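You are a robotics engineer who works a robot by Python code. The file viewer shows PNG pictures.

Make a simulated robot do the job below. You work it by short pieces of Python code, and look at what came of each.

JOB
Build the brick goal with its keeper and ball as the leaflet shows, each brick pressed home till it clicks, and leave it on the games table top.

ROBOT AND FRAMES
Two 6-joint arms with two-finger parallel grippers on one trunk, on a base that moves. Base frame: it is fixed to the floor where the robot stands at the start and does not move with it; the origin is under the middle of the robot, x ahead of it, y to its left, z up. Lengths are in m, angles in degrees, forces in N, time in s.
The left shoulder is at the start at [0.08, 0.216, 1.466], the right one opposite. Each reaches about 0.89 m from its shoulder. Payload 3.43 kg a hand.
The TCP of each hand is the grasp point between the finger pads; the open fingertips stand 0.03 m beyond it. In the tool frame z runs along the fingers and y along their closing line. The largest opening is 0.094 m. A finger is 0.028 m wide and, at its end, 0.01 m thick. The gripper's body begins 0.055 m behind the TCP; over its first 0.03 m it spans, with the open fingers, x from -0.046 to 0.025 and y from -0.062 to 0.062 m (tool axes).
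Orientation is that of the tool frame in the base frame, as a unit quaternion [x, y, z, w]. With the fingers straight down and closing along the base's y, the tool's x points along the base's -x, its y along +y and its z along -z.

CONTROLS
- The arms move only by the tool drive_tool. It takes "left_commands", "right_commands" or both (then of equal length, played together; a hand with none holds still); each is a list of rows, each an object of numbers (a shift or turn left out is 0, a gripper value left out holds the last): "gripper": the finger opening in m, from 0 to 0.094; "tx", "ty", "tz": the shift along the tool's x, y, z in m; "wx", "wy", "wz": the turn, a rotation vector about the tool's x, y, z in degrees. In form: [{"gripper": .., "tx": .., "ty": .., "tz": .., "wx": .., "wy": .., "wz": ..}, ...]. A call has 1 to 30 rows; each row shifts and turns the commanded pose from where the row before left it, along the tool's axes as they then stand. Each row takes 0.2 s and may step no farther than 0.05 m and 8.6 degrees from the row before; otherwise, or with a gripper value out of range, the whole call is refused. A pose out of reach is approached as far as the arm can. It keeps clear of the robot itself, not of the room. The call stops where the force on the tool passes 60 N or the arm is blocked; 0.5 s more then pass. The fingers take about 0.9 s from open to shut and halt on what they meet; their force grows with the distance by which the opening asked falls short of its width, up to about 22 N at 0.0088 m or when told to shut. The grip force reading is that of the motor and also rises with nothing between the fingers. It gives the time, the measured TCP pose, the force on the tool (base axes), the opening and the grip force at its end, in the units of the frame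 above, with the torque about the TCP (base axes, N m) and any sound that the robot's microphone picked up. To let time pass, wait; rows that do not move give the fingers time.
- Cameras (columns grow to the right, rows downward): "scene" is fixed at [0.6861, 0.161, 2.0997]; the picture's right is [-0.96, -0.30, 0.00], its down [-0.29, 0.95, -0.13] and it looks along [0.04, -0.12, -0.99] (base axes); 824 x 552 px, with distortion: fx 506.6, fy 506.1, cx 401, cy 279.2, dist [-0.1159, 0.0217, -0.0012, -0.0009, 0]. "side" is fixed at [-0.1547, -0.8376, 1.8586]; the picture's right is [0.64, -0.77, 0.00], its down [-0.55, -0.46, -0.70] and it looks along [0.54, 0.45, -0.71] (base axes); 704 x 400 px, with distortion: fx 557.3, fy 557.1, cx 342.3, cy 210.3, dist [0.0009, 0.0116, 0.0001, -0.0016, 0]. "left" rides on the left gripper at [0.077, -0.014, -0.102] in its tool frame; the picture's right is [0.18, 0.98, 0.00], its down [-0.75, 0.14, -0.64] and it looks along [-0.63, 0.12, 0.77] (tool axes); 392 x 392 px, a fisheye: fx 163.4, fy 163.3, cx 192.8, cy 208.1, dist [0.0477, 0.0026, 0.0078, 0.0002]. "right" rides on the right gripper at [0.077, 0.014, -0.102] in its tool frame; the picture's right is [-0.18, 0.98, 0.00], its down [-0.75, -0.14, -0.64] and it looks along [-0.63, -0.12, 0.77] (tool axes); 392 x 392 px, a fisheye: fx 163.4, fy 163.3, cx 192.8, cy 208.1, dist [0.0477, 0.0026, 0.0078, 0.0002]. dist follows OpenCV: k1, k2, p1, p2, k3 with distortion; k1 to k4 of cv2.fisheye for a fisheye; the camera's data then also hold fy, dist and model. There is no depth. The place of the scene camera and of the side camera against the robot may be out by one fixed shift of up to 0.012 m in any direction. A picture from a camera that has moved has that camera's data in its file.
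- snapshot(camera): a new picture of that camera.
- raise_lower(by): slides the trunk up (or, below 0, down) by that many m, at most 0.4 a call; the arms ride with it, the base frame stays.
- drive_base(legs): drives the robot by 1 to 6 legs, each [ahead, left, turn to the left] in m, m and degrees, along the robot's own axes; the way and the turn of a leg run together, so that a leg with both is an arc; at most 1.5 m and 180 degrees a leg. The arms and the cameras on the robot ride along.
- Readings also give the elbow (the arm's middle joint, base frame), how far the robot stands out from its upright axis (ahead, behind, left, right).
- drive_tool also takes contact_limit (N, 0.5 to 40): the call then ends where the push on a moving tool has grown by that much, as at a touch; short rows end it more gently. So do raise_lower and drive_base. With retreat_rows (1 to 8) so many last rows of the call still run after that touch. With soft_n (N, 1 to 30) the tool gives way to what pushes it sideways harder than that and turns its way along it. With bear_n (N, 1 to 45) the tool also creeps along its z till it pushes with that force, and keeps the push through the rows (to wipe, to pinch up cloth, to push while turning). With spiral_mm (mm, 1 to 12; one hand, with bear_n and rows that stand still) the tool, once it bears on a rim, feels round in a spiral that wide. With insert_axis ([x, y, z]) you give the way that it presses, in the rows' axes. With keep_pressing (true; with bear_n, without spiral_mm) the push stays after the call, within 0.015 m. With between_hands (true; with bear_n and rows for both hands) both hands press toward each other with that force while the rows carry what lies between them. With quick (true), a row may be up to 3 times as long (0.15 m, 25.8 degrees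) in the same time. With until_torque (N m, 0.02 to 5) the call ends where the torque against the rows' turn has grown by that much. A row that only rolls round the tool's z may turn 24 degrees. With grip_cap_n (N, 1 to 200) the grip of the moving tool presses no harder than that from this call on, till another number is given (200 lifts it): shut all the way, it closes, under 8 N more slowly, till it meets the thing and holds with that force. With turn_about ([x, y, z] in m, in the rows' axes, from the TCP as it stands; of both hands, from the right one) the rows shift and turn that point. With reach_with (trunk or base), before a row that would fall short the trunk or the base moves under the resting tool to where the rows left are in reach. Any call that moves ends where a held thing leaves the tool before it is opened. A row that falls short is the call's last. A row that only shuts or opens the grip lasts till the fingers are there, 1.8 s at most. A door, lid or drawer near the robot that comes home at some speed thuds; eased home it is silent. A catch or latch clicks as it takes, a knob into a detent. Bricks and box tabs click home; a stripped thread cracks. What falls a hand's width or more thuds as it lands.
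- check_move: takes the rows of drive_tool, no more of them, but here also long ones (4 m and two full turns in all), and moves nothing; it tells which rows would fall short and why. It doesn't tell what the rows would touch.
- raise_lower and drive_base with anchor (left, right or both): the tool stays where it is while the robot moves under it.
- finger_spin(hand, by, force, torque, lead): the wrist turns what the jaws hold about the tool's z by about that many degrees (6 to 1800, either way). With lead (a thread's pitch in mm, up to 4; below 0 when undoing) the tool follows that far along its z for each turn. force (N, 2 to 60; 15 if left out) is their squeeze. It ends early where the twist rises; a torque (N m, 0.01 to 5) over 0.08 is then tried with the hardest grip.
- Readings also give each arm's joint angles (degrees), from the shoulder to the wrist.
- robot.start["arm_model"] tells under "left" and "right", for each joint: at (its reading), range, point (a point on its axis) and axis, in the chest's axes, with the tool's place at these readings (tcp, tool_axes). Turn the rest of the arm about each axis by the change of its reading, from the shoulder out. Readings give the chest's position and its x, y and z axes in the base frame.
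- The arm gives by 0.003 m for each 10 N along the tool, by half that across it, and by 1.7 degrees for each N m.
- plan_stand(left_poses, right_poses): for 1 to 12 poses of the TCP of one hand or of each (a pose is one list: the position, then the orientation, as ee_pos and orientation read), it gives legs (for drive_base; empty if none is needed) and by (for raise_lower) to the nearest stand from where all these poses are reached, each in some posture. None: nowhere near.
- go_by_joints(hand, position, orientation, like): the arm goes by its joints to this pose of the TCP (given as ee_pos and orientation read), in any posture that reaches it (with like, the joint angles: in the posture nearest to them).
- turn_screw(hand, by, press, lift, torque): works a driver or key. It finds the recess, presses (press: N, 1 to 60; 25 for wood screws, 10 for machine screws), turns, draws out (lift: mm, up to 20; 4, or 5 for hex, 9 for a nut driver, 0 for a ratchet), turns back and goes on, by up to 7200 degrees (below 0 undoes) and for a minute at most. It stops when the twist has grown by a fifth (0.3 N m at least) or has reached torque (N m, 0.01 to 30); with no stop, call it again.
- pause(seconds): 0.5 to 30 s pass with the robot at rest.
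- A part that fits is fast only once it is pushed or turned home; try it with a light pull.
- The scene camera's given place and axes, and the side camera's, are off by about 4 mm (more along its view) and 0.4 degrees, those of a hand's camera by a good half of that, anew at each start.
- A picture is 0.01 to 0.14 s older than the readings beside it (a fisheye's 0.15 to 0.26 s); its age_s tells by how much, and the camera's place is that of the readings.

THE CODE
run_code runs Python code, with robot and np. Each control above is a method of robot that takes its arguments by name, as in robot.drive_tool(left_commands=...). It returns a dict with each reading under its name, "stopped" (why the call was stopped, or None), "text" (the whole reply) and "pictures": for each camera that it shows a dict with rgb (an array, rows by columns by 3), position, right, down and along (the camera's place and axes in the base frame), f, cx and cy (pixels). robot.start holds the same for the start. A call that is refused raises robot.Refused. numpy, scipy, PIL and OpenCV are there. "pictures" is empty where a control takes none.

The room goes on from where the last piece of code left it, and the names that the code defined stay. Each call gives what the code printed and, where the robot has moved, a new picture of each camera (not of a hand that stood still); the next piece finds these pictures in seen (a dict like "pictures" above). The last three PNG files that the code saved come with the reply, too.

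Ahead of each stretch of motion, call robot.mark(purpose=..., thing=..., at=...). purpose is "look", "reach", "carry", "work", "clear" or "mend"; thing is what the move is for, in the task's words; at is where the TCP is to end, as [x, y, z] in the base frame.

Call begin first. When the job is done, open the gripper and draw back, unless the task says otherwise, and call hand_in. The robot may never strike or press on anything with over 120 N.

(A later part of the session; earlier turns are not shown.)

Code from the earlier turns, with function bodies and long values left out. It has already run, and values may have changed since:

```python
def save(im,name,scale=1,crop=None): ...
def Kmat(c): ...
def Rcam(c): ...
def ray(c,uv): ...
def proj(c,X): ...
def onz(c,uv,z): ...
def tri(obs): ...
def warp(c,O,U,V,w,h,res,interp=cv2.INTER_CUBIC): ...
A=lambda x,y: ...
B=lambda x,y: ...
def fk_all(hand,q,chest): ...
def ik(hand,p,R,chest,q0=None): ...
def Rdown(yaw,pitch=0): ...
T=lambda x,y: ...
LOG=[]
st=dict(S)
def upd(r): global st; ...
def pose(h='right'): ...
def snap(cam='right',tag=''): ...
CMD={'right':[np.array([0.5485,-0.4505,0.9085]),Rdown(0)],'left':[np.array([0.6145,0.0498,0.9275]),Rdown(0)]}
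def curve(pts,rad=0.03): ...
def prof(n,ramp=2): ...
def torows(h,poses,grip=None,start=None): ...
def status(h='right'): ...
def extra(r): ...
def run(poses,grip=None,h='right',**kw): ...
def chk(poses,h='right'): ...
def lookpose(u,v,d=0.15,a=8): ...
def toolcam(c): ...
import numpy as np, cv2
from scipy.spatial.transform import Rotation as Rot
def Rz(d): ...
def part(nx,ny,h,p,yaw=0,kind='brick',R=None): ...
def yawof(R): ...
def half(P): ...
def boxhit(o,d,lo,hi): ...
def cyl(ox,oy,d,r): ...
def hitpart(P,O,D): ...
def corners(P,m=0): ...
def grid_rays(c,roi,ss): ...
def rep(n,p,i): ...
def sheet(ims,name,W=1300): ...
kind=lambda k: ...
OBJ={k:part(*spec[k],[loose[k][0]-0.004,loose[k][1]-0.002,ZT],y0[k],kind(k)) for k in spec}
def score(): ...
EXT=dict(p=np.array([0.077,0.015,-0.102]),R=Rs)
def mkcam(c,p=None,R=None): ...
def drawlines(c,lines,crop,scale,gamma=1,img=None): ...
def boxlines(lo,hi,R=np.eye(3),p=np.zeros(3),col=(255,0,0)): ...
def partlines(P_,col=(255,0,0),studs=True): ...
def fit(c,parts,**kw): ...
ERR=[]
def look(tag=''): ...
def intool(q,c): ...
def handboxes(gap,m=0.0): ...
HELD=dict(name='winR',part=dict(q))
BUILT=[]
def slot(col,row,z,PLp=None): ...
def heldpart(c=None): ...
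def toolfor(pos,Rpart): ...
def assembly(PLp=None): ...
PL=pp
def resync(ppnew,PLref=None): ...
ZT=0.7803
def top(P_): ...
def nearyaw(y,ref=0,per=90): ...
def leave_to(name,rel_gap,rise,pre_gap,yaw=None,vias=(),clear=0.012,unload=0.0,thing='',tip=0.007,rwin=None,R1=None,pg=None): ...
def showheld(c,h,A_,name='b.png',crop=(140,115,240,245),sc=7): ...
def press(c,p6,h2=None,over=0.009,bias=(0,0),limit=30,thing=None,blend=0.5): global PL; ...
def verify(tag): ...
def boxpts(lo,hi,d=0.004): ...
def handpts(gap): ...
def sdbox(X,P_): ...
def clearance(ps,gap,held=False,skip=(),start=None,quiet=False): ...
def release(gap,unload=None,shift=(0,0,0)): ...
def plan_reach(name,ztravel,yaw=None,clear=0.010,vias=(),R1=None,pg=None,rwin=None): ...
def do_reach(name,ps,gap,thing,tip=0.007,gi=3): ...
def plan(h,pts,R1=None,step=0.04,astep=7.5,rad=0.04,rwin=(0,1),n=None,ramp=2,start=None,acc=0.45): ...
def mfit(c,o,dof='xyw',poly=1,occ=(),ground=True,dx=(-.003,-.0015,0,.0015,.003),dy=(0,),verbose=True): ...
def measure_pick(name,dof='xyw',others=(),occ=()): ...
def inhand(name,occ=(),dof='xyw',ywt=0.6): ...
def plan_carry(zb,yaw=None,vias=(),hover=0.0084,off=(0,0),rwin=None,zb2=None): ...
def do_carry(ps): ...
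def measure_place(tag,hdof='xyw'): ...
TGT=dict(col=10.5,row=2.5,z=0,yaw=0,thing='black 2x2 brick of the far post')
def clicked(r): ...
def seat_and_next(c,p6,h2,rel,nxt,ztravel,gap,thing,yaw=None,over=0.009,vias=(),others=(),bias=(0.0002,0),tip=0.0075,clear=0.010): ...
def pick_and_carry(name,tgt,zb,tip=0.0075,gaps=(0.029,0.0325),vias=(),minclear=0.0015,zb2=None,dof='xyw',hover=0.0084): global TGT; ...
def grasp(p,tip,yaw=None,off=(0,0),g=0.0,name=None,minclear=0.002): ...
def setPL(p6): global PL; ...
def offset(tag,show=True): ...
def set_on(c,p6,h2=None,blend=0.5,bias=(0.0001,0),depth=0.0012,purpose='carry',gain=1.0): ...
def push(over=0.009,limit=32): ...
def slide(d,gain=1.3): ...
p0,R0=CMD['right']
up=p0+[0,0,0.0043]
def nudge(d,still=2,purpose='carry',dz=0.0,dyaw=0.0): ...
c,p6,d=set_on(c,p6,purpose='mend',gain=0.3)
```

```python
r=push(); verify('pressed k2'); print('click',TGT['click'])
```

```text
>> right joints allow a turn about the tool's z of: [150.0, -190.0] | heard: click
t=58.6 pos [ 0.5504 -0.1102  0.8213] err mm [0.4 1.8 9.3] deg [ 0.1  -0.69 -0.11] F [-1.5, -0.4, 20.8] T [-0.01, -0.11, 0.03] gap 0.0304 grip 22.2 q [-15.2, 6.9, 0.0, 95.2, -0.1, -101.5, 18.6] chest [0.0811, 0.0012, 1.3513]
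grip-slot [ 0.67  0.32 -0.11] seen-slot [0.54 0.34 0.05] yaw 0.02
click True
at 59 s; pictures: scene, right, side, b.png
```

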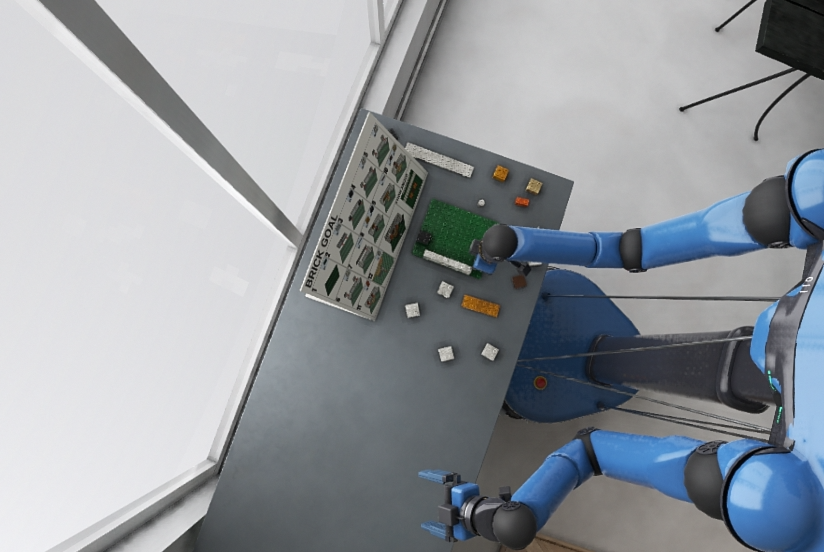

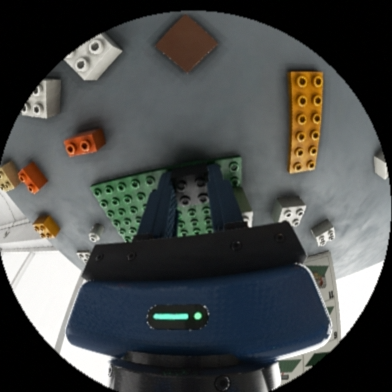

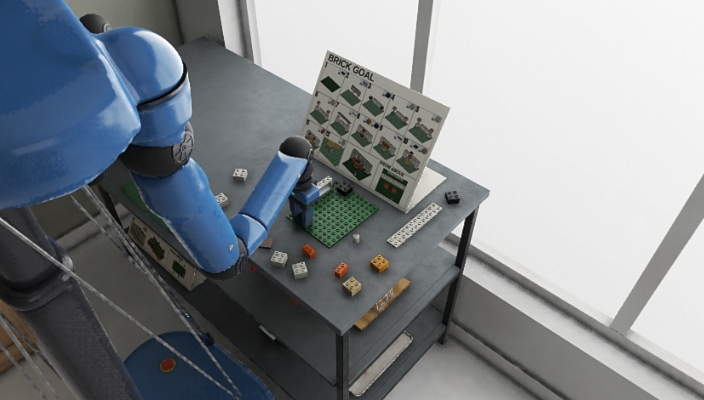

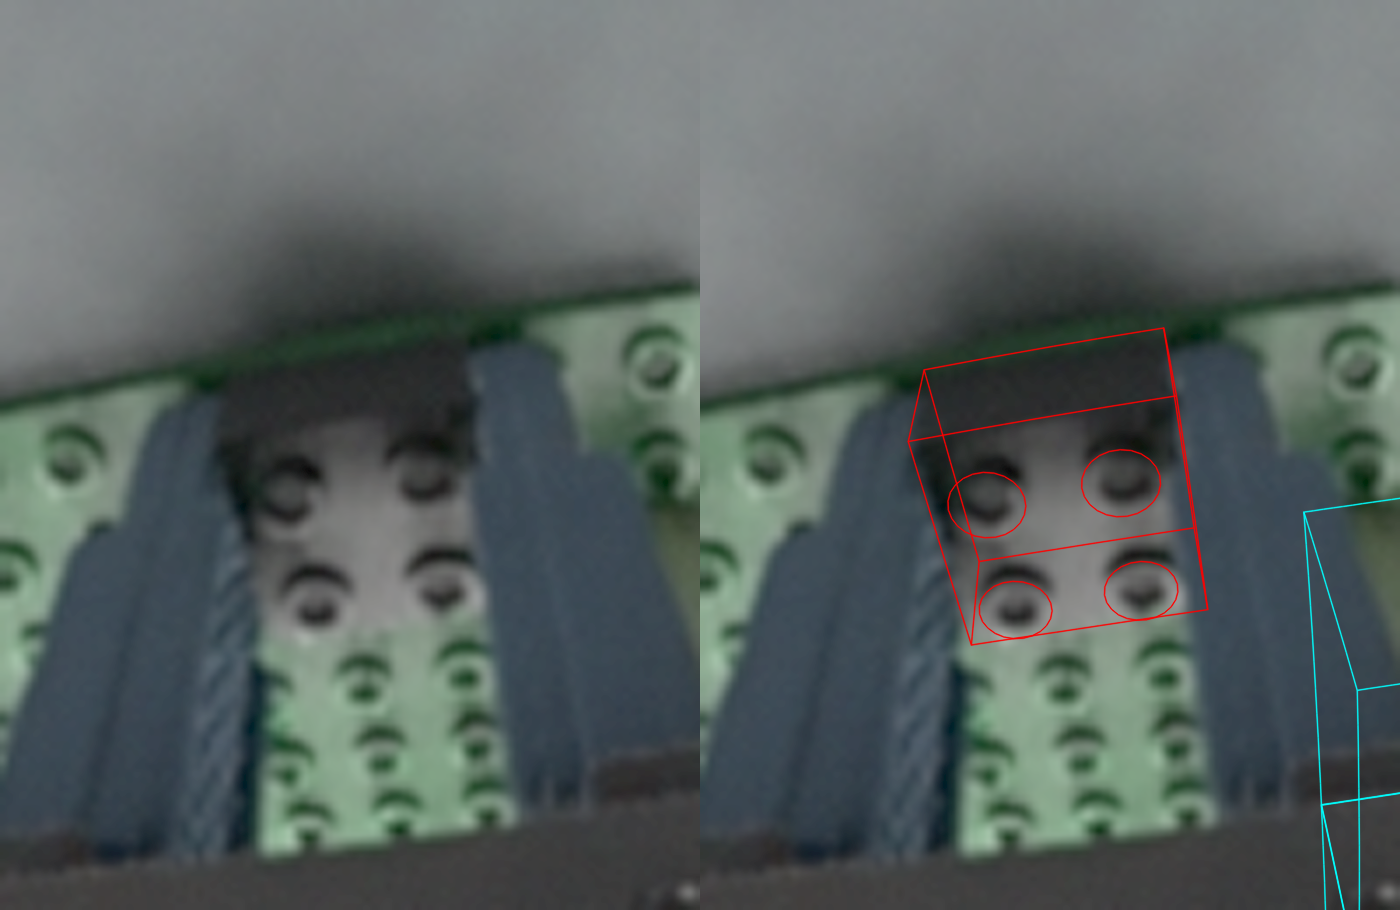

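```python
def go_next(rel,nxt,ztravel,gap,thing,yaw=None,vias=(),others=(),tip=0.005,clear=0.010,minclear=0.0009):
    release(rel)
    ps=plan_reach(nxt,ztravel,yaw=yaw,vias=vias,clear=clear); ps=ps+[ps[-1]]; print(len(ps))
    assert clearance(ps,rel)>minclear
    k=next(i for i,(p,_) in enumerate(ps) if p[2]>ztravel-0.004)
    do_reach(nxt,ps,gap,thing,gi=k+2,tip=tip)
    return measure_pick(nxt,others=others)
def pick_and_carry(name,tgt,zb,tip=0.005,gaps=(0.029,0.0325),vias=(),minclear=0.0015,zb2=None,dof='xyw',hover=0.0076,bias=(0,0)):
    global TGT
    grasp(OBJ[name],tip)
    c,res=inhand(name,dof=dof)
    assert gaps[0]<st['right_finger_gap']<gaps[1],'gap'
    assert np.abs(HELD['p'][:2]).max()<0.0025 and res<6.5,'in hand'
    TGT=tgt; TGT['bias']=np.r_[bias,0]
    ps=plan_carry(zb,vias=vias,zb2=zb2,hover=hover,off=bias); ps=ps+[ps[-1]]*3; print(len(ps))
    assert clearance(ps,st['right_finger_gap'],held=True)>minclear,'clearance'
    do_carry(ps); return measure_place('preplace '+name,hdof=dof)
c,p,ok=go_next(0.038,'w6',0.858,0.046,'white 2x2 brick for the near post'); print(ok)
if ok:
    c,p6,h2,ok=pick_and_carry('w6',dict(col=0.5,row=2.5,z=0.0192,yaw=0,thing='first white brick of the near post'),0.822,bias=(0.0005,0.0003)); print(ok)
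```

```text
>> right joints allow a turn about the tool's z of: [150.0, -190.0]
t=59.6 pos [ 0.55   -0.1122  0.8208] err mm [-0.  -0.2  0.3] deg [-0.12 -0.11 -0.11] F [0.7, -0.1, -0.3] T [-0.02, -0.02, 0.02] gap 0.0378 grip 0.1 q [-15.1, 6.9, 0.0, 95.3, -0.1, -102.0, 18.4] chest [0.0849, -0.0011, 1.3506]
10
clear mm: [('plate', 1.9), ('b_k2', 2.5), ('b_winL', 2.5), ('w6', 10.5), ('w5', 21.2), ('g1', 22.0)]
  >> right joints allow a turn about the tool's z of: [140.0, -200.0]
t=61.8 pos [ 0.4228 -0.2192  0.8455] err mm [-1.6 -0.6  1.6] deg [0.   0.   0.06] F [0.4, -0.5, 0.2] T [0.0, -0.03, -0.04] gap 0.0455 grip 0.1 q [0.8, -14.8, 0.0, 122.0, 0.0, -107.1, 32.7] chest [0.0849, -0.0011, 1.3506]
pose err [-1.88 -0.2   1.1   0.02 -0.11  0.09]
w6 p [ 423.97 -215.98  780.3 ] yaw -32.75 tilt [0. 0.] res 3.94 sd [0.05 0.05 0.19] last 0.01
   free z p [ 424.78 -216.75  778.19] yaw -32.72 tilt [0. 0.] res 3.71 sd [0.17 0.16 0.18 0.42] last 0.03
shift mm 2.7
True
clear mm: [('w6', 6.3), ('w5', 13.8), ('g1', 20.1), ('g2', 64.6), ('tile', 72.9), ('plate', 75.4)]
  >> right joints allow a turn about the tool's z of: [140.0, -200.0]
t=63.8 pos [ 0.4229 -0.2163  0.8151] err mm [-1.1 -0.3 -0.2] deg [-0.11  0.03 -0.35] F [-0.7, -0.4, 1.8] T [0.02, 0.01, -0.02] gap 0.0306 grip 21.8 q [-0.1, -15.3, 0.0, 117.1, -0.1, -101.9, 33.0] chest [0.0849, -0.0011, 1.3506]
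pose err [-0.44 -0.6  -0.5  -0.11 -0.03 -0.31]
w6 held p [ 425.15 -217.02  780.3 ] yaw -32.15 tilt [0. 0.] res 3.58 sd [0.04 0.04 0.2 ] last 0.03
   free z p [ 424.96 -216.85  780.67] yaw -32.11 tilt [0. 0.] res 3.56 sd [0.19 0.18 0.2  0.37] last 0.03
in tool [-1.56 -0.24 35.  ] yaw vs aim 0.6
12
clear mm: [('b_k2', 3.2), ('b_winL', 7.0), ('g1', 17.0), ('w5', 17.5), ('plate', 22.4), ('tile', 61.0)]
  >> right joints allow a turn about the tool's z of: [150.0, -190.0]
t=66.3 pos [ 0.5496 -0.1099  0.8468] err mm [ 0.4  1.9 -0.3] deg [0.   0.   0.06] F [0.4, -0.1, 0.5] T [0.03, 0.04, 0.01] gap 0.0309 grip 21.8 q [-15.4, 7.6, 0.0, 99.0, 0.1, -106.6, 19.2] chest [0.0851, -0.001, 1.3506]
pose err [ 0.95  1.57 -0.53  0.01  0.02  0.13]
plate6 p [ 628.33 -152.22  780.28] yaw -3.77 tilt [-0.25  0.64] res 4.46 sd [0.12 0.13 0.21 0.14 0.14 0.08] last 0.02
slot moved [ 0.25 -2.32  0.65] held-slot [0.27 2.59 6.95] n 4404
held seen-pred [ 0.03 -0.04  0.  ] yaw 0.21 res 3.8
True
at 66 s; pictures: scene, right, side, a.png, c.png, b.png
```

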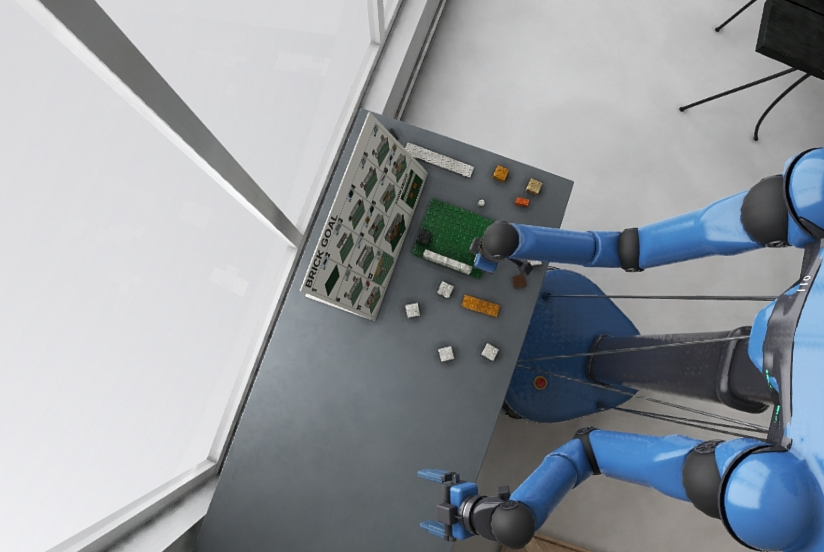

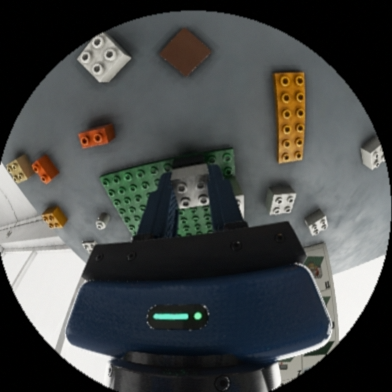

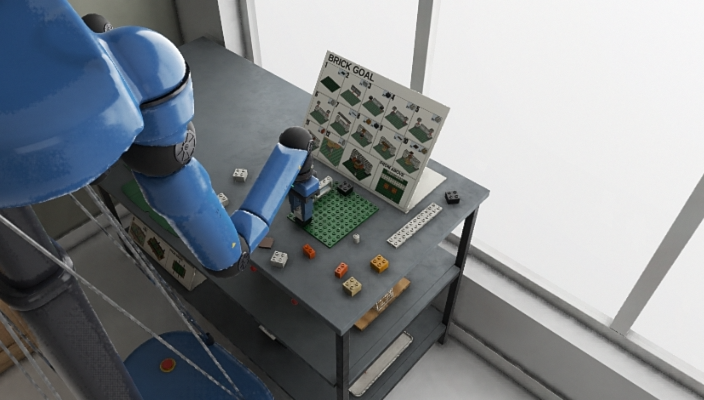

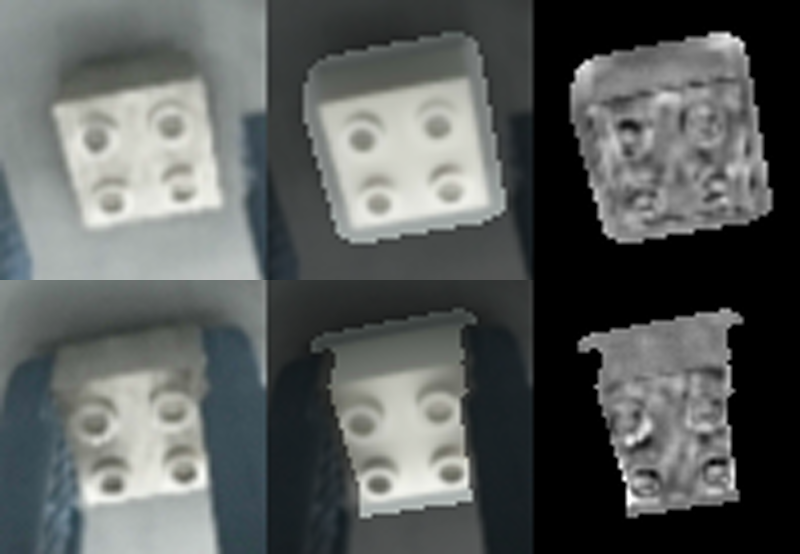

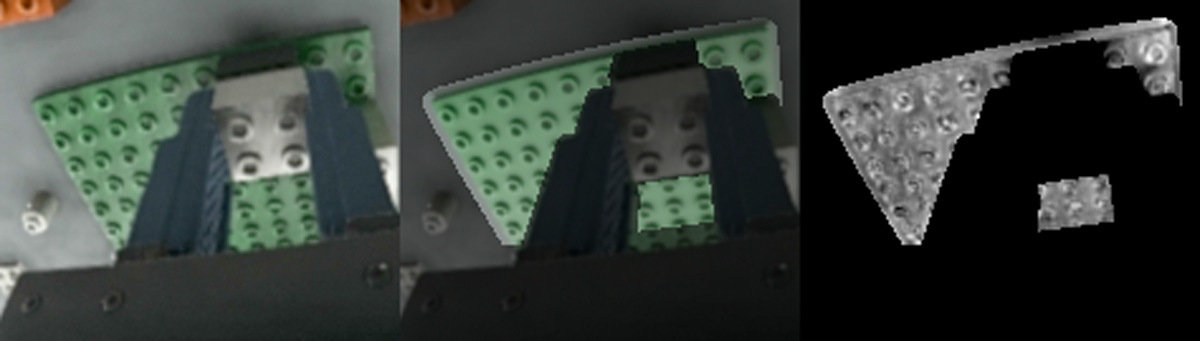

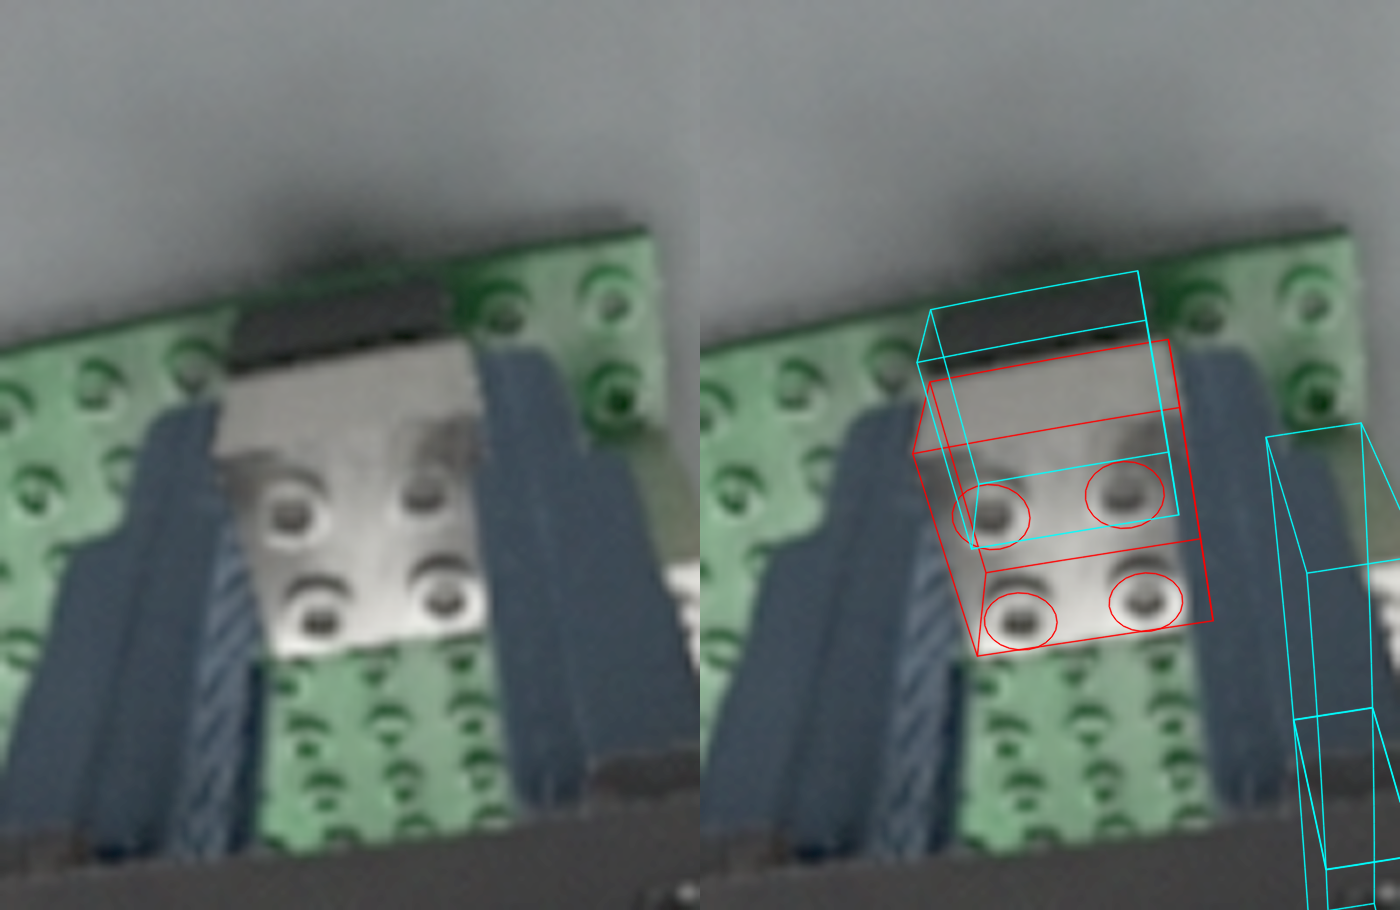

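```python
def tilted(P_,err):
    t=dict(P_); R=Rot.from_rotvec([-(err[3]+0.17),-err[4],0],degrees=True).as_matrix(); t['R']=R@Rz(yawof(P_['R'])); return t
def variants(c,h,err,tg,built):
    global BUILT
    B0=BUILT; BUILT=built
    try:
        A_=assembly(); out=[]
        (pp,),i=fit(c,A_[:1],occ=[h]+A_[1:],dof='xyzw',poly=1,it=10,ss=2,blur0=2)
        (p6,),i=fit(c,[pp],occ=[h]+assembly(pp)[1:],dof='xyzuvw',poly=2,it=6,ss=2,blur0=0,prior=dict(u=.4,v=.4)); out.append(('free',p6))
        (pf,),i=fit(c,[tilted(pp,err)],occ=[h]+assembly(pp)[1:],dof='xyzw',poly=2,it=6,ss=2,blur0=0); out.append(('fixed',pf))
        ps_,i=fit(c,assembly(pf),occ=[h],dof='xyzw',poly=2,it=6,ss=2,blur0=0); out.append(('joint',ps_[0]))
        for n,p_ in out: print('  ',n,((h['p']-slot(tg['col'],tg['row'],tg['z'],p_))*1000).round(2),np.degrees(p_['R'][:2,2]).round(2),round(yawof(p_['R']),2))
    finally: BUILT=B0
    return i
i=variants(c,heldpart(c),ERR[-1],TGT,BUILT); sheet([i['vis']],'a.png',1400)
Lk=[l for l in LOG if l['tag']=='pressed k2'][-1]; b=BUILT[-1]
ck=mkcam(Lk,b['seat'],Rdown(-3.6)); e=np.r_[0,0,0,Rot.from_matrix(Rcam(Lk)@(Rdown(-3.6)@EXT['R']).T).as_rotvec(degrees=True)/2+Rot.from_matrix(Lk['R']@Rdown(-3.6).T).as_rotvec(degrees=True)/2]
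hk=dict(b['part']); hk['p']=b['seat']+Rdown(-3.6)@np.array([-0.00062,-0.00039,0.03573]); hk['R']=Rz(-3.9); print(e)
i=variants(ck,hk,e,b,BUILT[:-1])
```

```text
free [0.27 2.59 6.95] [-0.25  0.64] -3.77
   fixed [0.52 2.62 6.1 ] [-0.02  0.18] -3.65
   joint [0.91 2.05 5.22] [-0.02  0.18] -3.67
[ 0.      0.      0.      0.0573 -0.6905  0.2784]
   free [ 0.67  0.32 -0.13] [0.57 0.48] -3.79
   fixed [ 0.87  0.29 -0.53] [0.69 0.22] -3.68
   joint [ 1.03  0.04 -0.89] [0.69 0.22] -3.7
at 66 s; pictures: a.png
```

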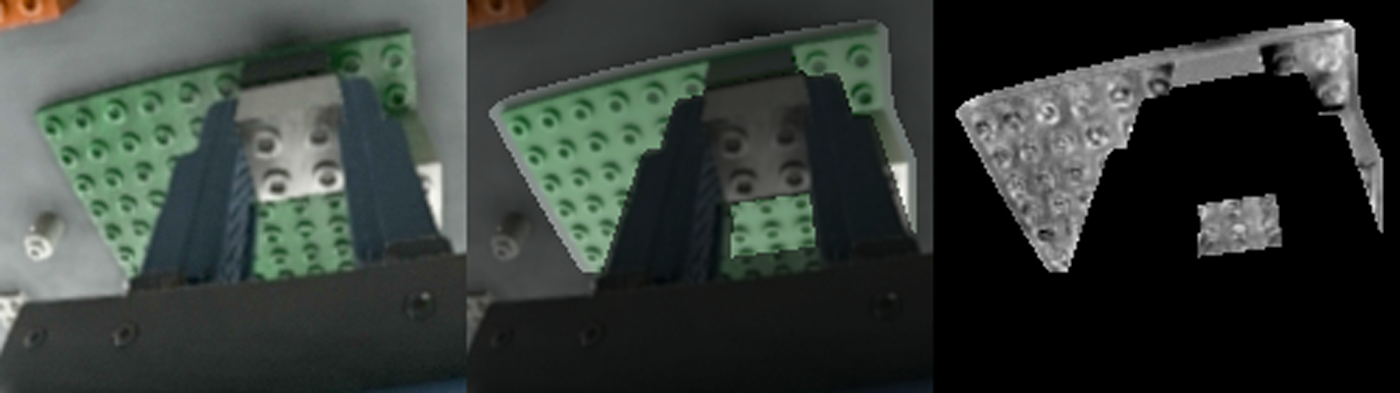

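```python
def place(c,p6,h2=None,tol=0.0005,maxn=2,over=0.009,enter=0.0038,blend=0.5):
    h=heldpart(c)
    if h2 is not None:
        hh=dict(h); hh['p']=h['p']+blend*(h2['p']-h['p']); HELD['p']=intool(hh,c)[0]; h=heldpart(c)
    b=Rz(yawof(p6['R']))@TGT['bias']
    d=h['p']-slot(TGT['col'],TGT['row'],TGT['z'],p6)
    for k in range(maxn+1):
        e=d-b
        if np.linalg.norm(e[:2])<tol: break
        assert k<maxn,'not converging'
        dy=yawof(p6['R'])+TGT['yaw']-yawof(heldpart(c)['R']); dy=(dy+180)%360-180
        c,p6,d=nudge(e,still=2,dz=min(0,0.0064-d[2]),dyaw=dy if abs(dy)>0.25 else 0)
    c,p6,d=set_on(c,p6,bias=TGT['bias'][:2],gain=0.5,depth=0.0015)
    assert d[2]<enter,'not entered'
    r=push(over); c,p6=verify('pressed '+HELD['name']); print('click',TGT['click'])
    return TGT['click'] and not r['stopped']
ok=place(c,p6,h2)
```

```text
>> right joints allow a turn about the tool's z of: [150.0, -190.0]
t=67.2 pos [ 0.5472 -0.1138  0.8454] err mm [-2.3  0.3 -1.1] deg [0.   0.   0.06] F [0.3, 0.3, -0.3] T [-0.02, 0.0, 0.03] gap 0.0309 grip 22.0 q [-14.9, 7.2, 0.0, 99.3, 0.1, -106.6, 18.7] chest [0.0849, -0.0011, 1.3506]
pose err [-1.38 -0.08 -0.38  0.05  0.03  0.15]
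held-slot [-0.45 -1.5   5.86] yaw 0.16 res 4.4 n 4328
  >> right joints allow a turn about the tool's z of: [150.0, -190.0]
t=68.1 pos [ 0.5508 -0.1112  0.8453] err mm [ 0.4  1.1 -1.2] deg [0.   0.   0.06] F [-0.3, 0.1, -0.6] T [-0.01, 0.01, 0.01] gap 0.0309 grip 22.4 q [-15.1, 7.5, 0.0, 98.9, 0.0, -106.5, 18.9] chest [0.0849, -0.0011, 1.3506]
pose err [ 0.4   0.45 -1.23  0.01  0.03  0.1 ]
held-slot [0.93 0.13 6.39] yaw 0.05 res 4.7 n 4438
corr mm [-0.21  0.07 -6.39] deg [ 0.    0.   -0.05]
  >> right joints allow a turn about the tool's z of: [150.0, -190.0]
t=69.0 pos [ 0.5509 -0.1113  0.8455] err mm [0.7 1.  3.9] deg [0.   0.   0.11] F [-0.9, -0.4, 10.6] T [-0.03, 0.16, 0.0] gap 0.0309 grip 21.8 q [-15.1, 7.6, 0.0, 98.6, 0.0, -106.3, 18.8] chest [0.0839, 0.0009, 1.3503]
pose err [ 0.7  -0.15  3.76  0.05 -0.01  0.16]
held-slot [0.81 0.03 5.25] yaw 0.08 res 4.6 n 4433
Traceback (most recent call last):
  File "code45", line 18, in <module>
    ok=place(c,p6,h2)
  File "code45", line 15, in place
    assert d[2]<enter,'not entered'
           ^^^^^^^^^^
AssertionError: not entered
at 69 s; pictures: scene, side, b.png
```

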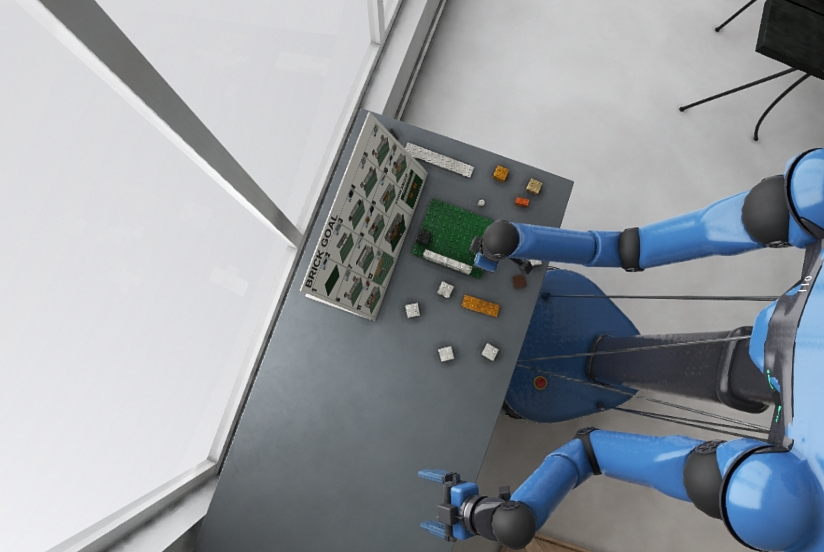

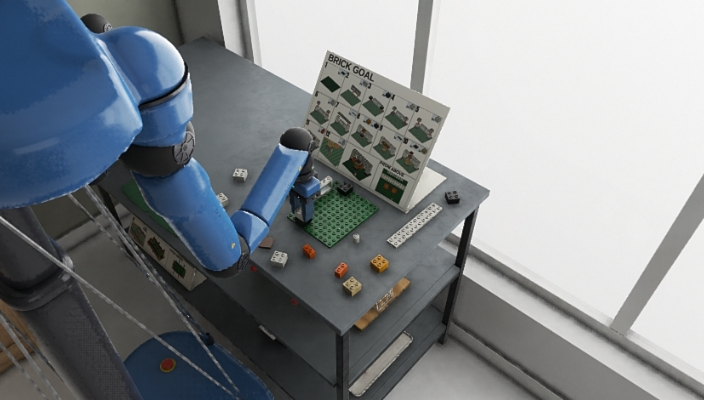

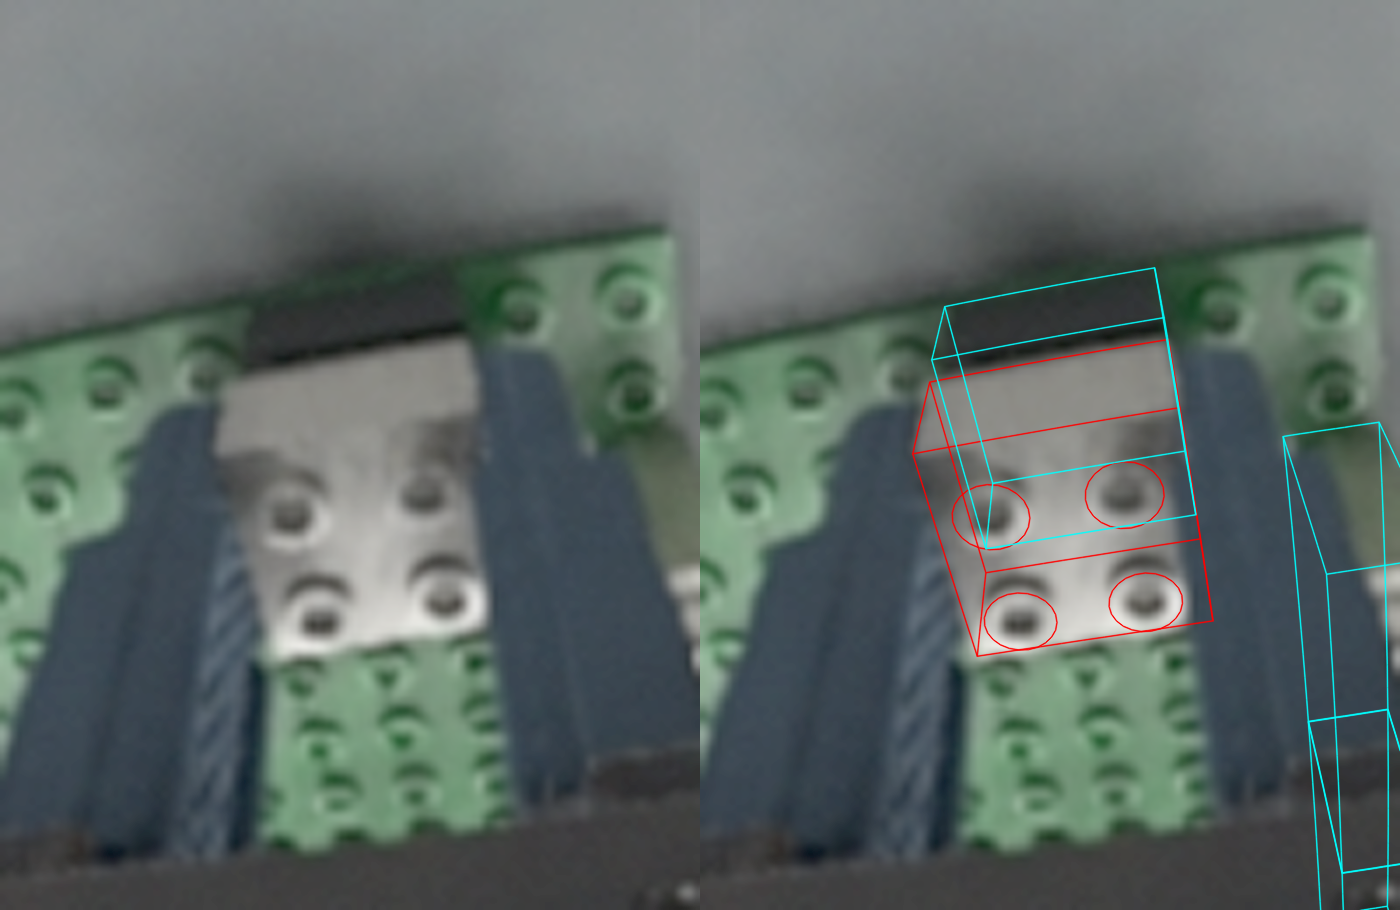

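```python
def ease(dxy,up=0.0028):
    p0,R0=CMD['right']; dd=np.r_[dxy,0]
    TGT['seat']=TGT['seat']+dd
    robot.mark(purpose='mend',thing=TGT['thing']+': ease it onto its studs',at=TGT['seat'].tolist())
    a=p0+[0,0,up]
    r=run([(a+dd*0.5,R0),(a+dd,R0),(a+dd,R0),(p0+dd+[0,0,up/2],R0),(p0+dd,R0)]); TGT['click']=TGT.get('click',False) or clicked(r)
    return offset('eased '+HELD['name'])
c,p6,d=ease([-0.001,0.0002])
```

```text
>> right joints allow a turn about the tool's z of: [150.0, -190.0]
t=70.2 pos [ 0.5505 -0.1108  0.8455] err mm [1.3 1.3 3.9] deg [0.   0.   0.23] F [1.3, -3.4, 10.0] T [-0.08, 0.04, 0.03] gap 0.0309 grip 22.1 q [-15.2, 7.4, 0.0, 98.9, -0.1, -106.2, 19.0] chest [0.0843, -0.0006, 1.3513]
pose err [ 1.15  1.05  3.16 -0.04 -0.08  0.26]
held-slot [0.45 0.38 5.3 ] yaw 0.12 res 4.6 n 4419
at 70 s; pictures: scene, side, b.png
```

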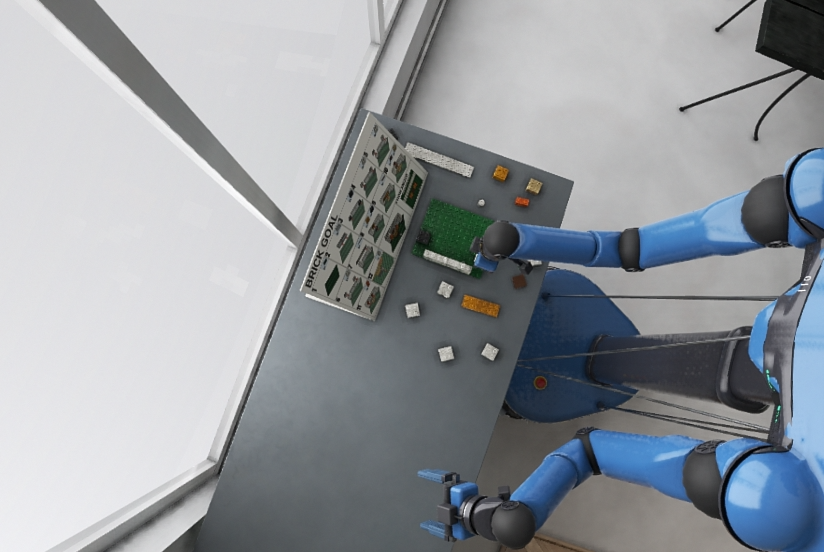

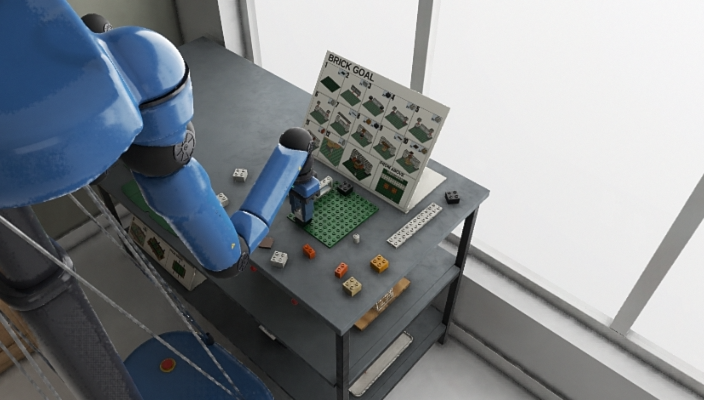

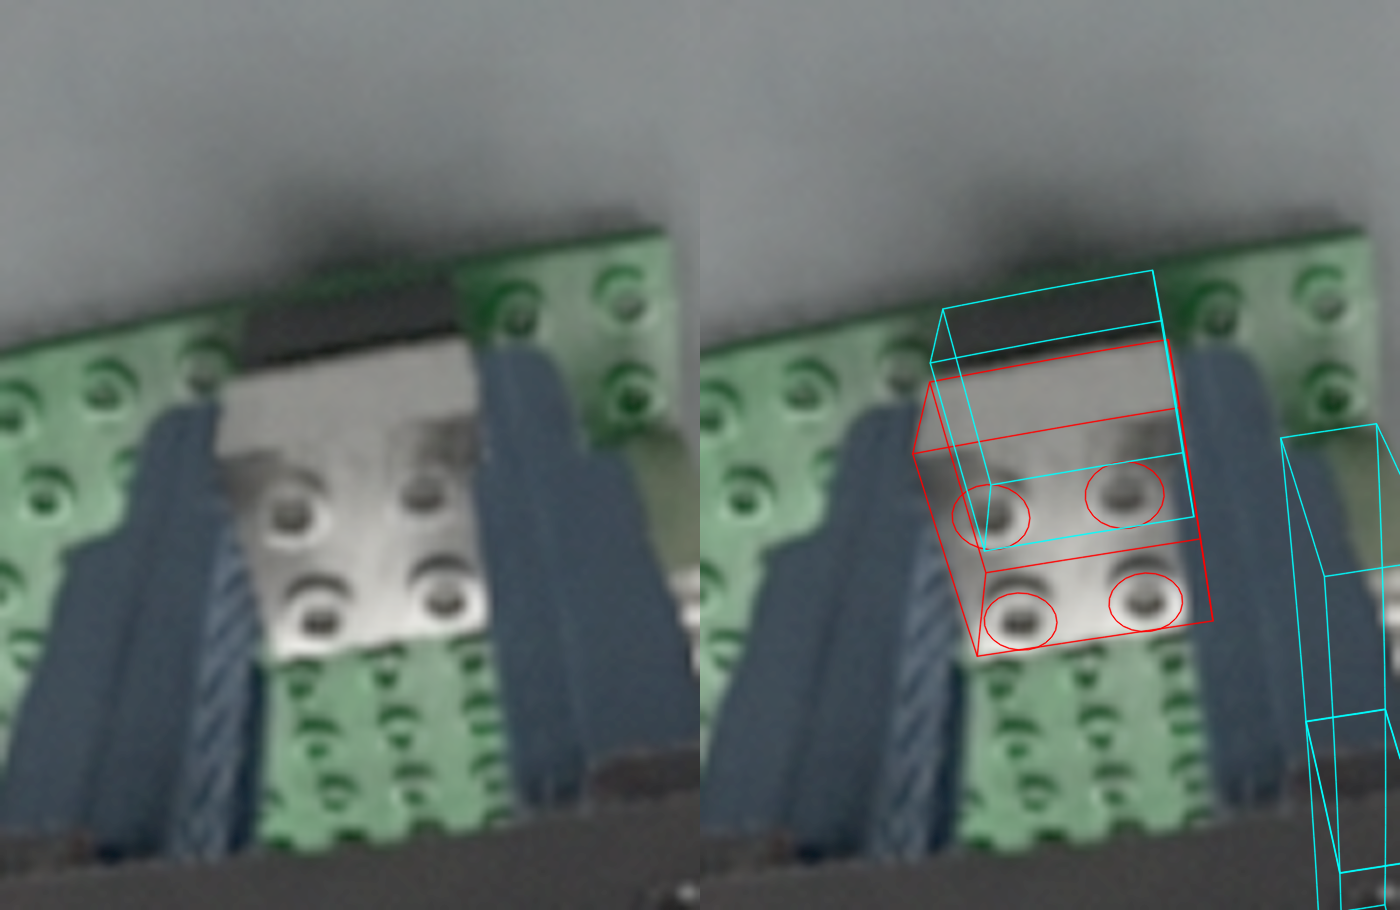

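```python
robot.mark(purpose='work',thing='feel the '+TGT['thing']+' onto its studs and press it home',at=TGT['seat'].tolist())
r=upd(robot.drive_tool(right_commands=[{'tz':0.0}]*2,bear_n=19,spiral_mm=3)); extra(r); status()
TGT['click']=clicked(r)
c,p6=verify('pressed w6')
print(st['right_ee_pos'],LOG[-1]['position']-CMD['right'][1]@EXT['p'],TGT['seat'],p6['p'],PL['p'],yawof(p6['R']))
```

```text
STOPPED stopped in row 2 (right hand): it sank and bears again, or is held from two sides; the commanded pose is now the measured one
  >> right joints allow a turn about the tool's z of: [150.0, -190.0] | the right tool went since the first touch: [0.0005, 0.0005, -0.0042] | heard: click | stopped in row 2 (right hand): it sank and bears again, or is held from two sides; the commanded pose is now the measured one
t=72.8 pos [ 0.5502 -0.1103  0.8404] err mm [ 1.   1.8 -1.2] deg [-0.01 -0.23 -0.  ] F [0.1, 0.1, 0.1] T [0.03, 0.02, 0.04] gap 0.0309 grip 21.9 q [-15.3, 7.2, 0.0, 98.6, -0.1, -105.5, 19.1] chest [0.0862, -0.0004, 1.3504]
grip-slot [-0.26  0.6   1.15] seen-slot [-0.4   0.62  1.47] yaw 0.08
[0.5502, -0.1103, 0.8404] [ 0.5495 -0.1128  0.8397] [ 0.5492 -0.1121  0.8401] [ 0.6288 -0.1504  0.7786] [ 0.6289 -0.1499  0.7795] -3.6917594833957965
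at 73 s; pictures: scene, right, side, b.png
```

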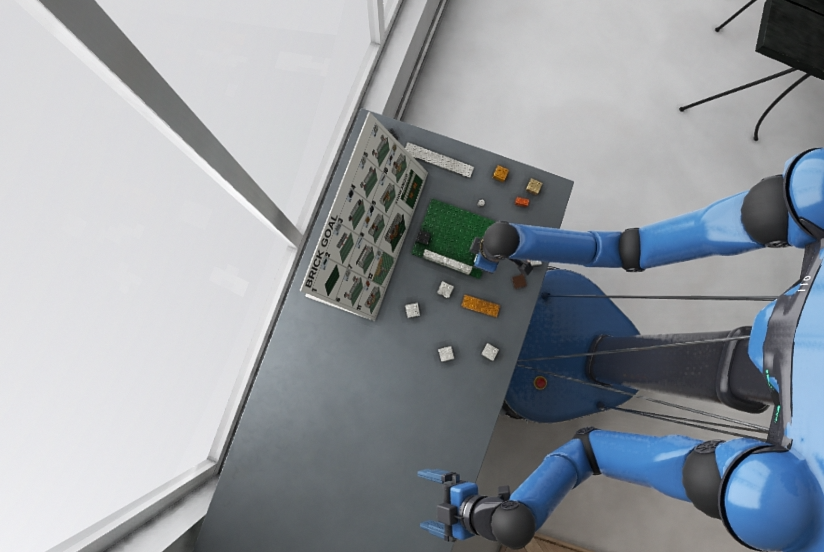

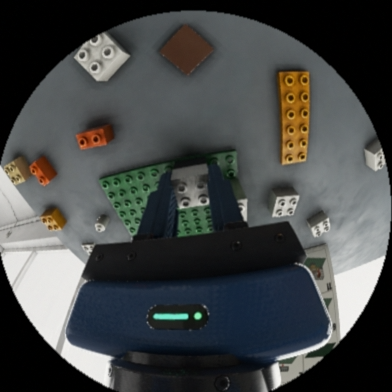

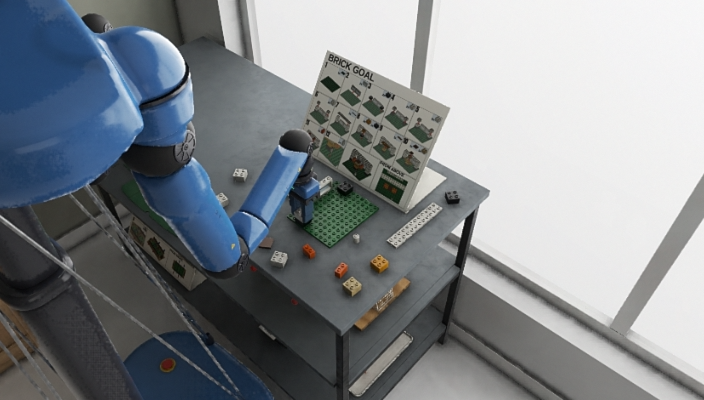

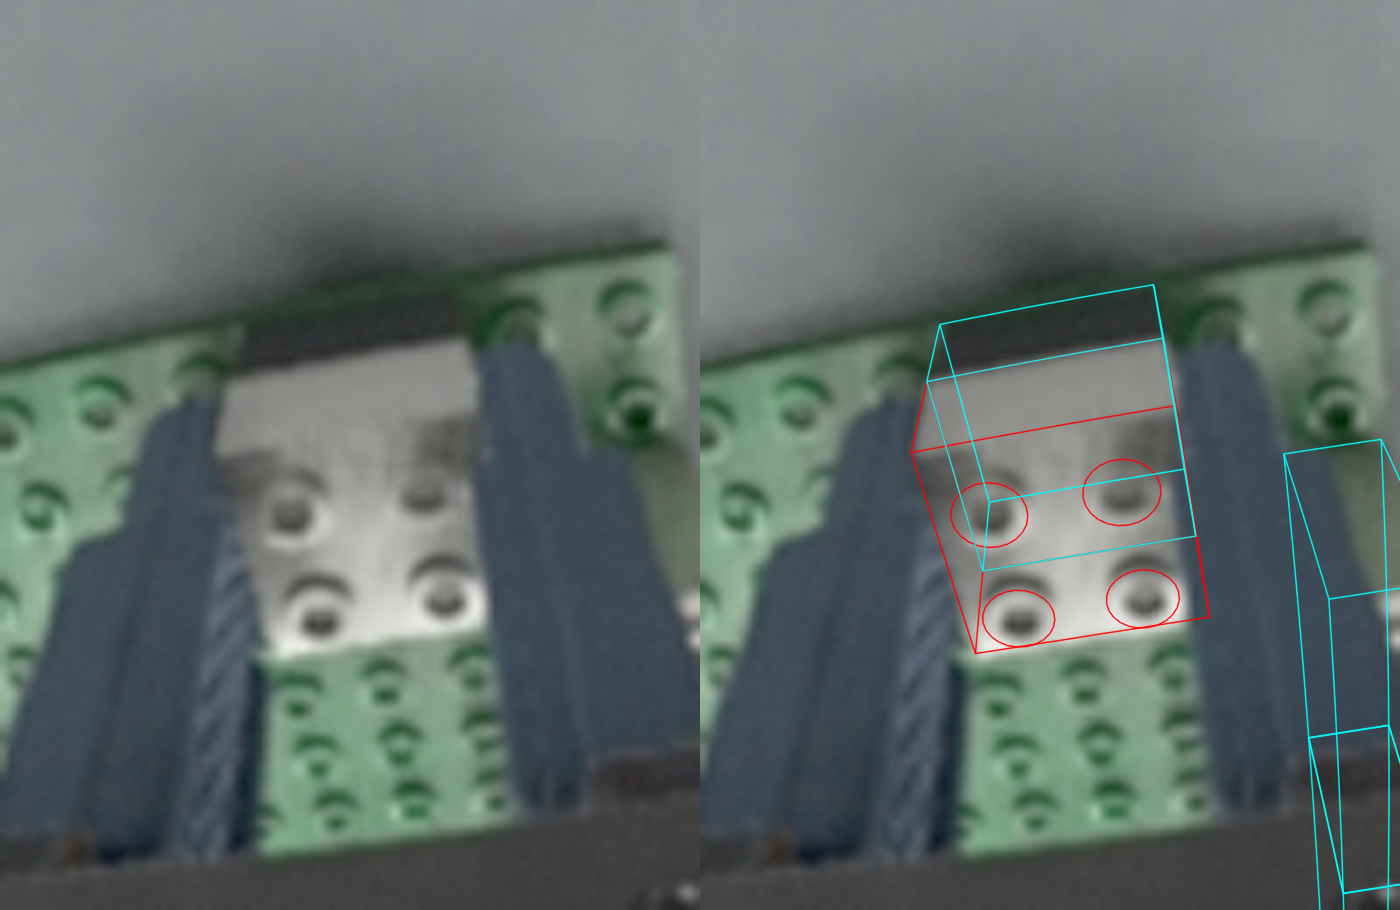

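```python
def sync():
    L_=LOG[-1]; p,R=pose(); Rc=Rcam(L_)@EXT['R'].T
    Rm=Rot.from_matrix([R,Rc]).mean().as_matrix(); pm=(p+L_['position']-Rm@EXT['p'])/2
    CMD['right']=[pm,Rm]
def release(gap,shift=None):
    p0,R0=CMD['right']
    robot.mark(purpose='clear',thing=TGT['thing'],at=p0.tolist())
    if shift is None: r=run([(p0,R0)],grip={0:gap})
    else: r=run([(p0,R0),(p0+shift,R0)],grip={0:gap})
    BUILT.append(dict(name=HELD['name'],part=OBJ.pop(HELD['name']),**TGT))
def spiral(bear=19,mm=3,**kw):
    robot.mark(purpose='work',thing='press the '+TGT['thing']+' home',at=TGT['seat'].tolist())
    r=robot.drive_tool(right_commands=[{'tz':0.0}]*2,bear_n=bear,spiral_mm=mm,**kw); upd(dict(r,stopped=None)); extra(r); status()
    TGT['click']=TGT.get('click',False) or clicked(r)
    snap('right','pressed '+HELD['name']); sync()
    c,p6,d=offset('pressed '+HELD['name'],show=False)
    t=heldpart(c); t['p']=slot(TGT['col'],TGT['row'],TGT['z'],p6); t['R']=p6['R']@Rz(TGT['yaw']); showheld(c,t,assembly(p6)[1:])
    if TGT['click']: setPL(p6)
    print('click',TGT['click'])
    return TGT['click'] and d[2]<0.0022
def place(c,p6,h2=None,blend=0.5,gain=0.85,bear=19,depth=0.0032,mm=3):
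    if h2 is not None:
        h=heldpart(c); hh=dict(h); hh['p']=h['p']+blend*(h2['p']-h['p']); HELD['p']=intool(hh,c)[0]
    setPL(p6); b=TGT['bias']
    pt,Rt=toolfor(slot(TGT['col'],TGT['row'],TGT['z'])+PL['R']@b,PL['R']@Rz(TGT['yaw'])); p0=CMD['right'][0]
    pt[:2]=p0[:2]+gain*(pt-p0)[:2]
    print('corr mm',((pt-p0)*1000).round(2),'deg',Rot.from_matrix(Rt@CMD['right'][1].T).as_rotvec(degrees=True).round(2))
    z1=min(p0[2],pt[2]+0.0068)
    ps=[(np.r_[pt[:2],z1],Rt),(np.r_[pt[:2],z1-0.0008],Rt),(np.r_[pt[:2],pt[2]+depth],Rt)]
    robot.mark(purpose='carry',thing=TGT['thing']+' onto its studs',at=pt.tolist()); TGT['seat']=pt
    run(ps)
    return spiral(bear,mm)
def plan_carry(zb,yaw=None,vias=(),hover=0.0084,off=(0,0),rwin=None,zb2=None):
    Rp=PL['R']@Rz(TGT['yaw']); s=slot(TGT['col'],TGT['row'],TGT['z'])
    pt,Rt=toolfor(s+PL['R']@[off[0],off[1],hover],Rp); p0=CMD['right'][0]
    zt=p0[2]+zb-ZT; d=(pt-p0)[:2]; d/=np.linalg.norm(d)
    zl=p0[2]+(zb2 or zb)-ZT
    pts=[np.r_[p0[:2],min(zt,p0[2]+0.034)]]
    if zt>p0[2]+0.04: pts+=[np.r_[p0[:2]+d*min(0.05,(zt-p0[2]-0.034)*1.0),zt]]
    pts+=list(vias)+[np.r_[pt[:2],max(zl,pt[2]+0.008)],pt]
    C,s_=curve([p0]+pts,0.02)
    return plan('right',pts,Rt,rad=0.02,step=0.034,acc=0.28,rwin=rwin or (0.03/s_[-1],0.85))
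def pick_and_carry(name,tgt,zb,tip=0.005,gaps=(0.029,0.0325),vias=(),minclear=0.0015,zb2=None,dof='xyw',hover=0.0078,bias=(0,0)):
    global TGT
    grasp(OBJ[name],tip)
    c,res=inhand(name,dof=dof)
    assert gaps[0]<st['right_finger_gap']<gaps[1],'gap'
    assert np.abs(HELD['p'][:2]).max()<0.003 and res<6.5,'in hand'
    TGT=tgt; TGT['bias']=np.r_[bias,0]
    ps=plan_carry(zb,vias=vias,zb2=zb2,hover=hover,off=bias); ps=ps+[ps[-1]]*2; print(len(ps))
    assert clearance(ps,st['right_finger_gap'],held=True)>minclear,'clearance'
    do_carry(ps); return measure_place('preplace '+name,hdof=dof)
sync(); print(CMD['right'][0])
c,p,ok=go_next(0.038,'w2',0.876,0.046,'white 2x2 brick for the far post',others=['w1']); print(ok)
if ok:
    c,p6,h2,ok=pick_and_carry('w2',dict(col=10.5,row=2.5,z=0.0192,yaw=0,thing='first white brick of the far post'),0.841,bias=(0.0,0.0001)); print(ok)
```

```text
[ 0.5501 -0.1114  0.8402]
  >> right joints allow a turn about the tool's z of: [150.0, -190.0]
t=73.7 pos [ 0.5493 -0.1108  0.8392] err mm [-0.8  0.6 -1. ] deg [-0.03  0.02 -0.14] F [0.2, -0.3, -1.2] T [0.0, 0.04, -0.04] gap 0.0377 grip 0.1 q [-15.3, 7.2, 0.0, 98.5, -0.1, -105.5, 19.1] chest [0.0857, -0.0004, 1.3506]
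9
clear mm: [('b_w6', 0.6), ('b_k2', 2.3), ('b_winL', 2.4), ('w2', 10.5), ('plate', 20.8), ('b_winR', 24.1)]
Traceback (most recent call last):
  File "code48", line 55, in <module>
    c,p,ok=go_next(0.038,'w2',0.876,0.046,'white 2x2 brick for the far post',others=['w1']); print(ok)
           ~~~~~~~^^^^^^^^^^^^^^^^^^^^^^^^^^^^^^^^^^^^^^^^^^^^^^^^^^^^^^^^^^^^^^^^^^^^^^^^^
  File "code43", line 5, in go_next
    assert clearance(ps,rel)>minclear
           ^^^^^^^^^^^^^^^^^^^^^^^^^^
AssertionError
at 74 s; pictures: scene, right, side
```

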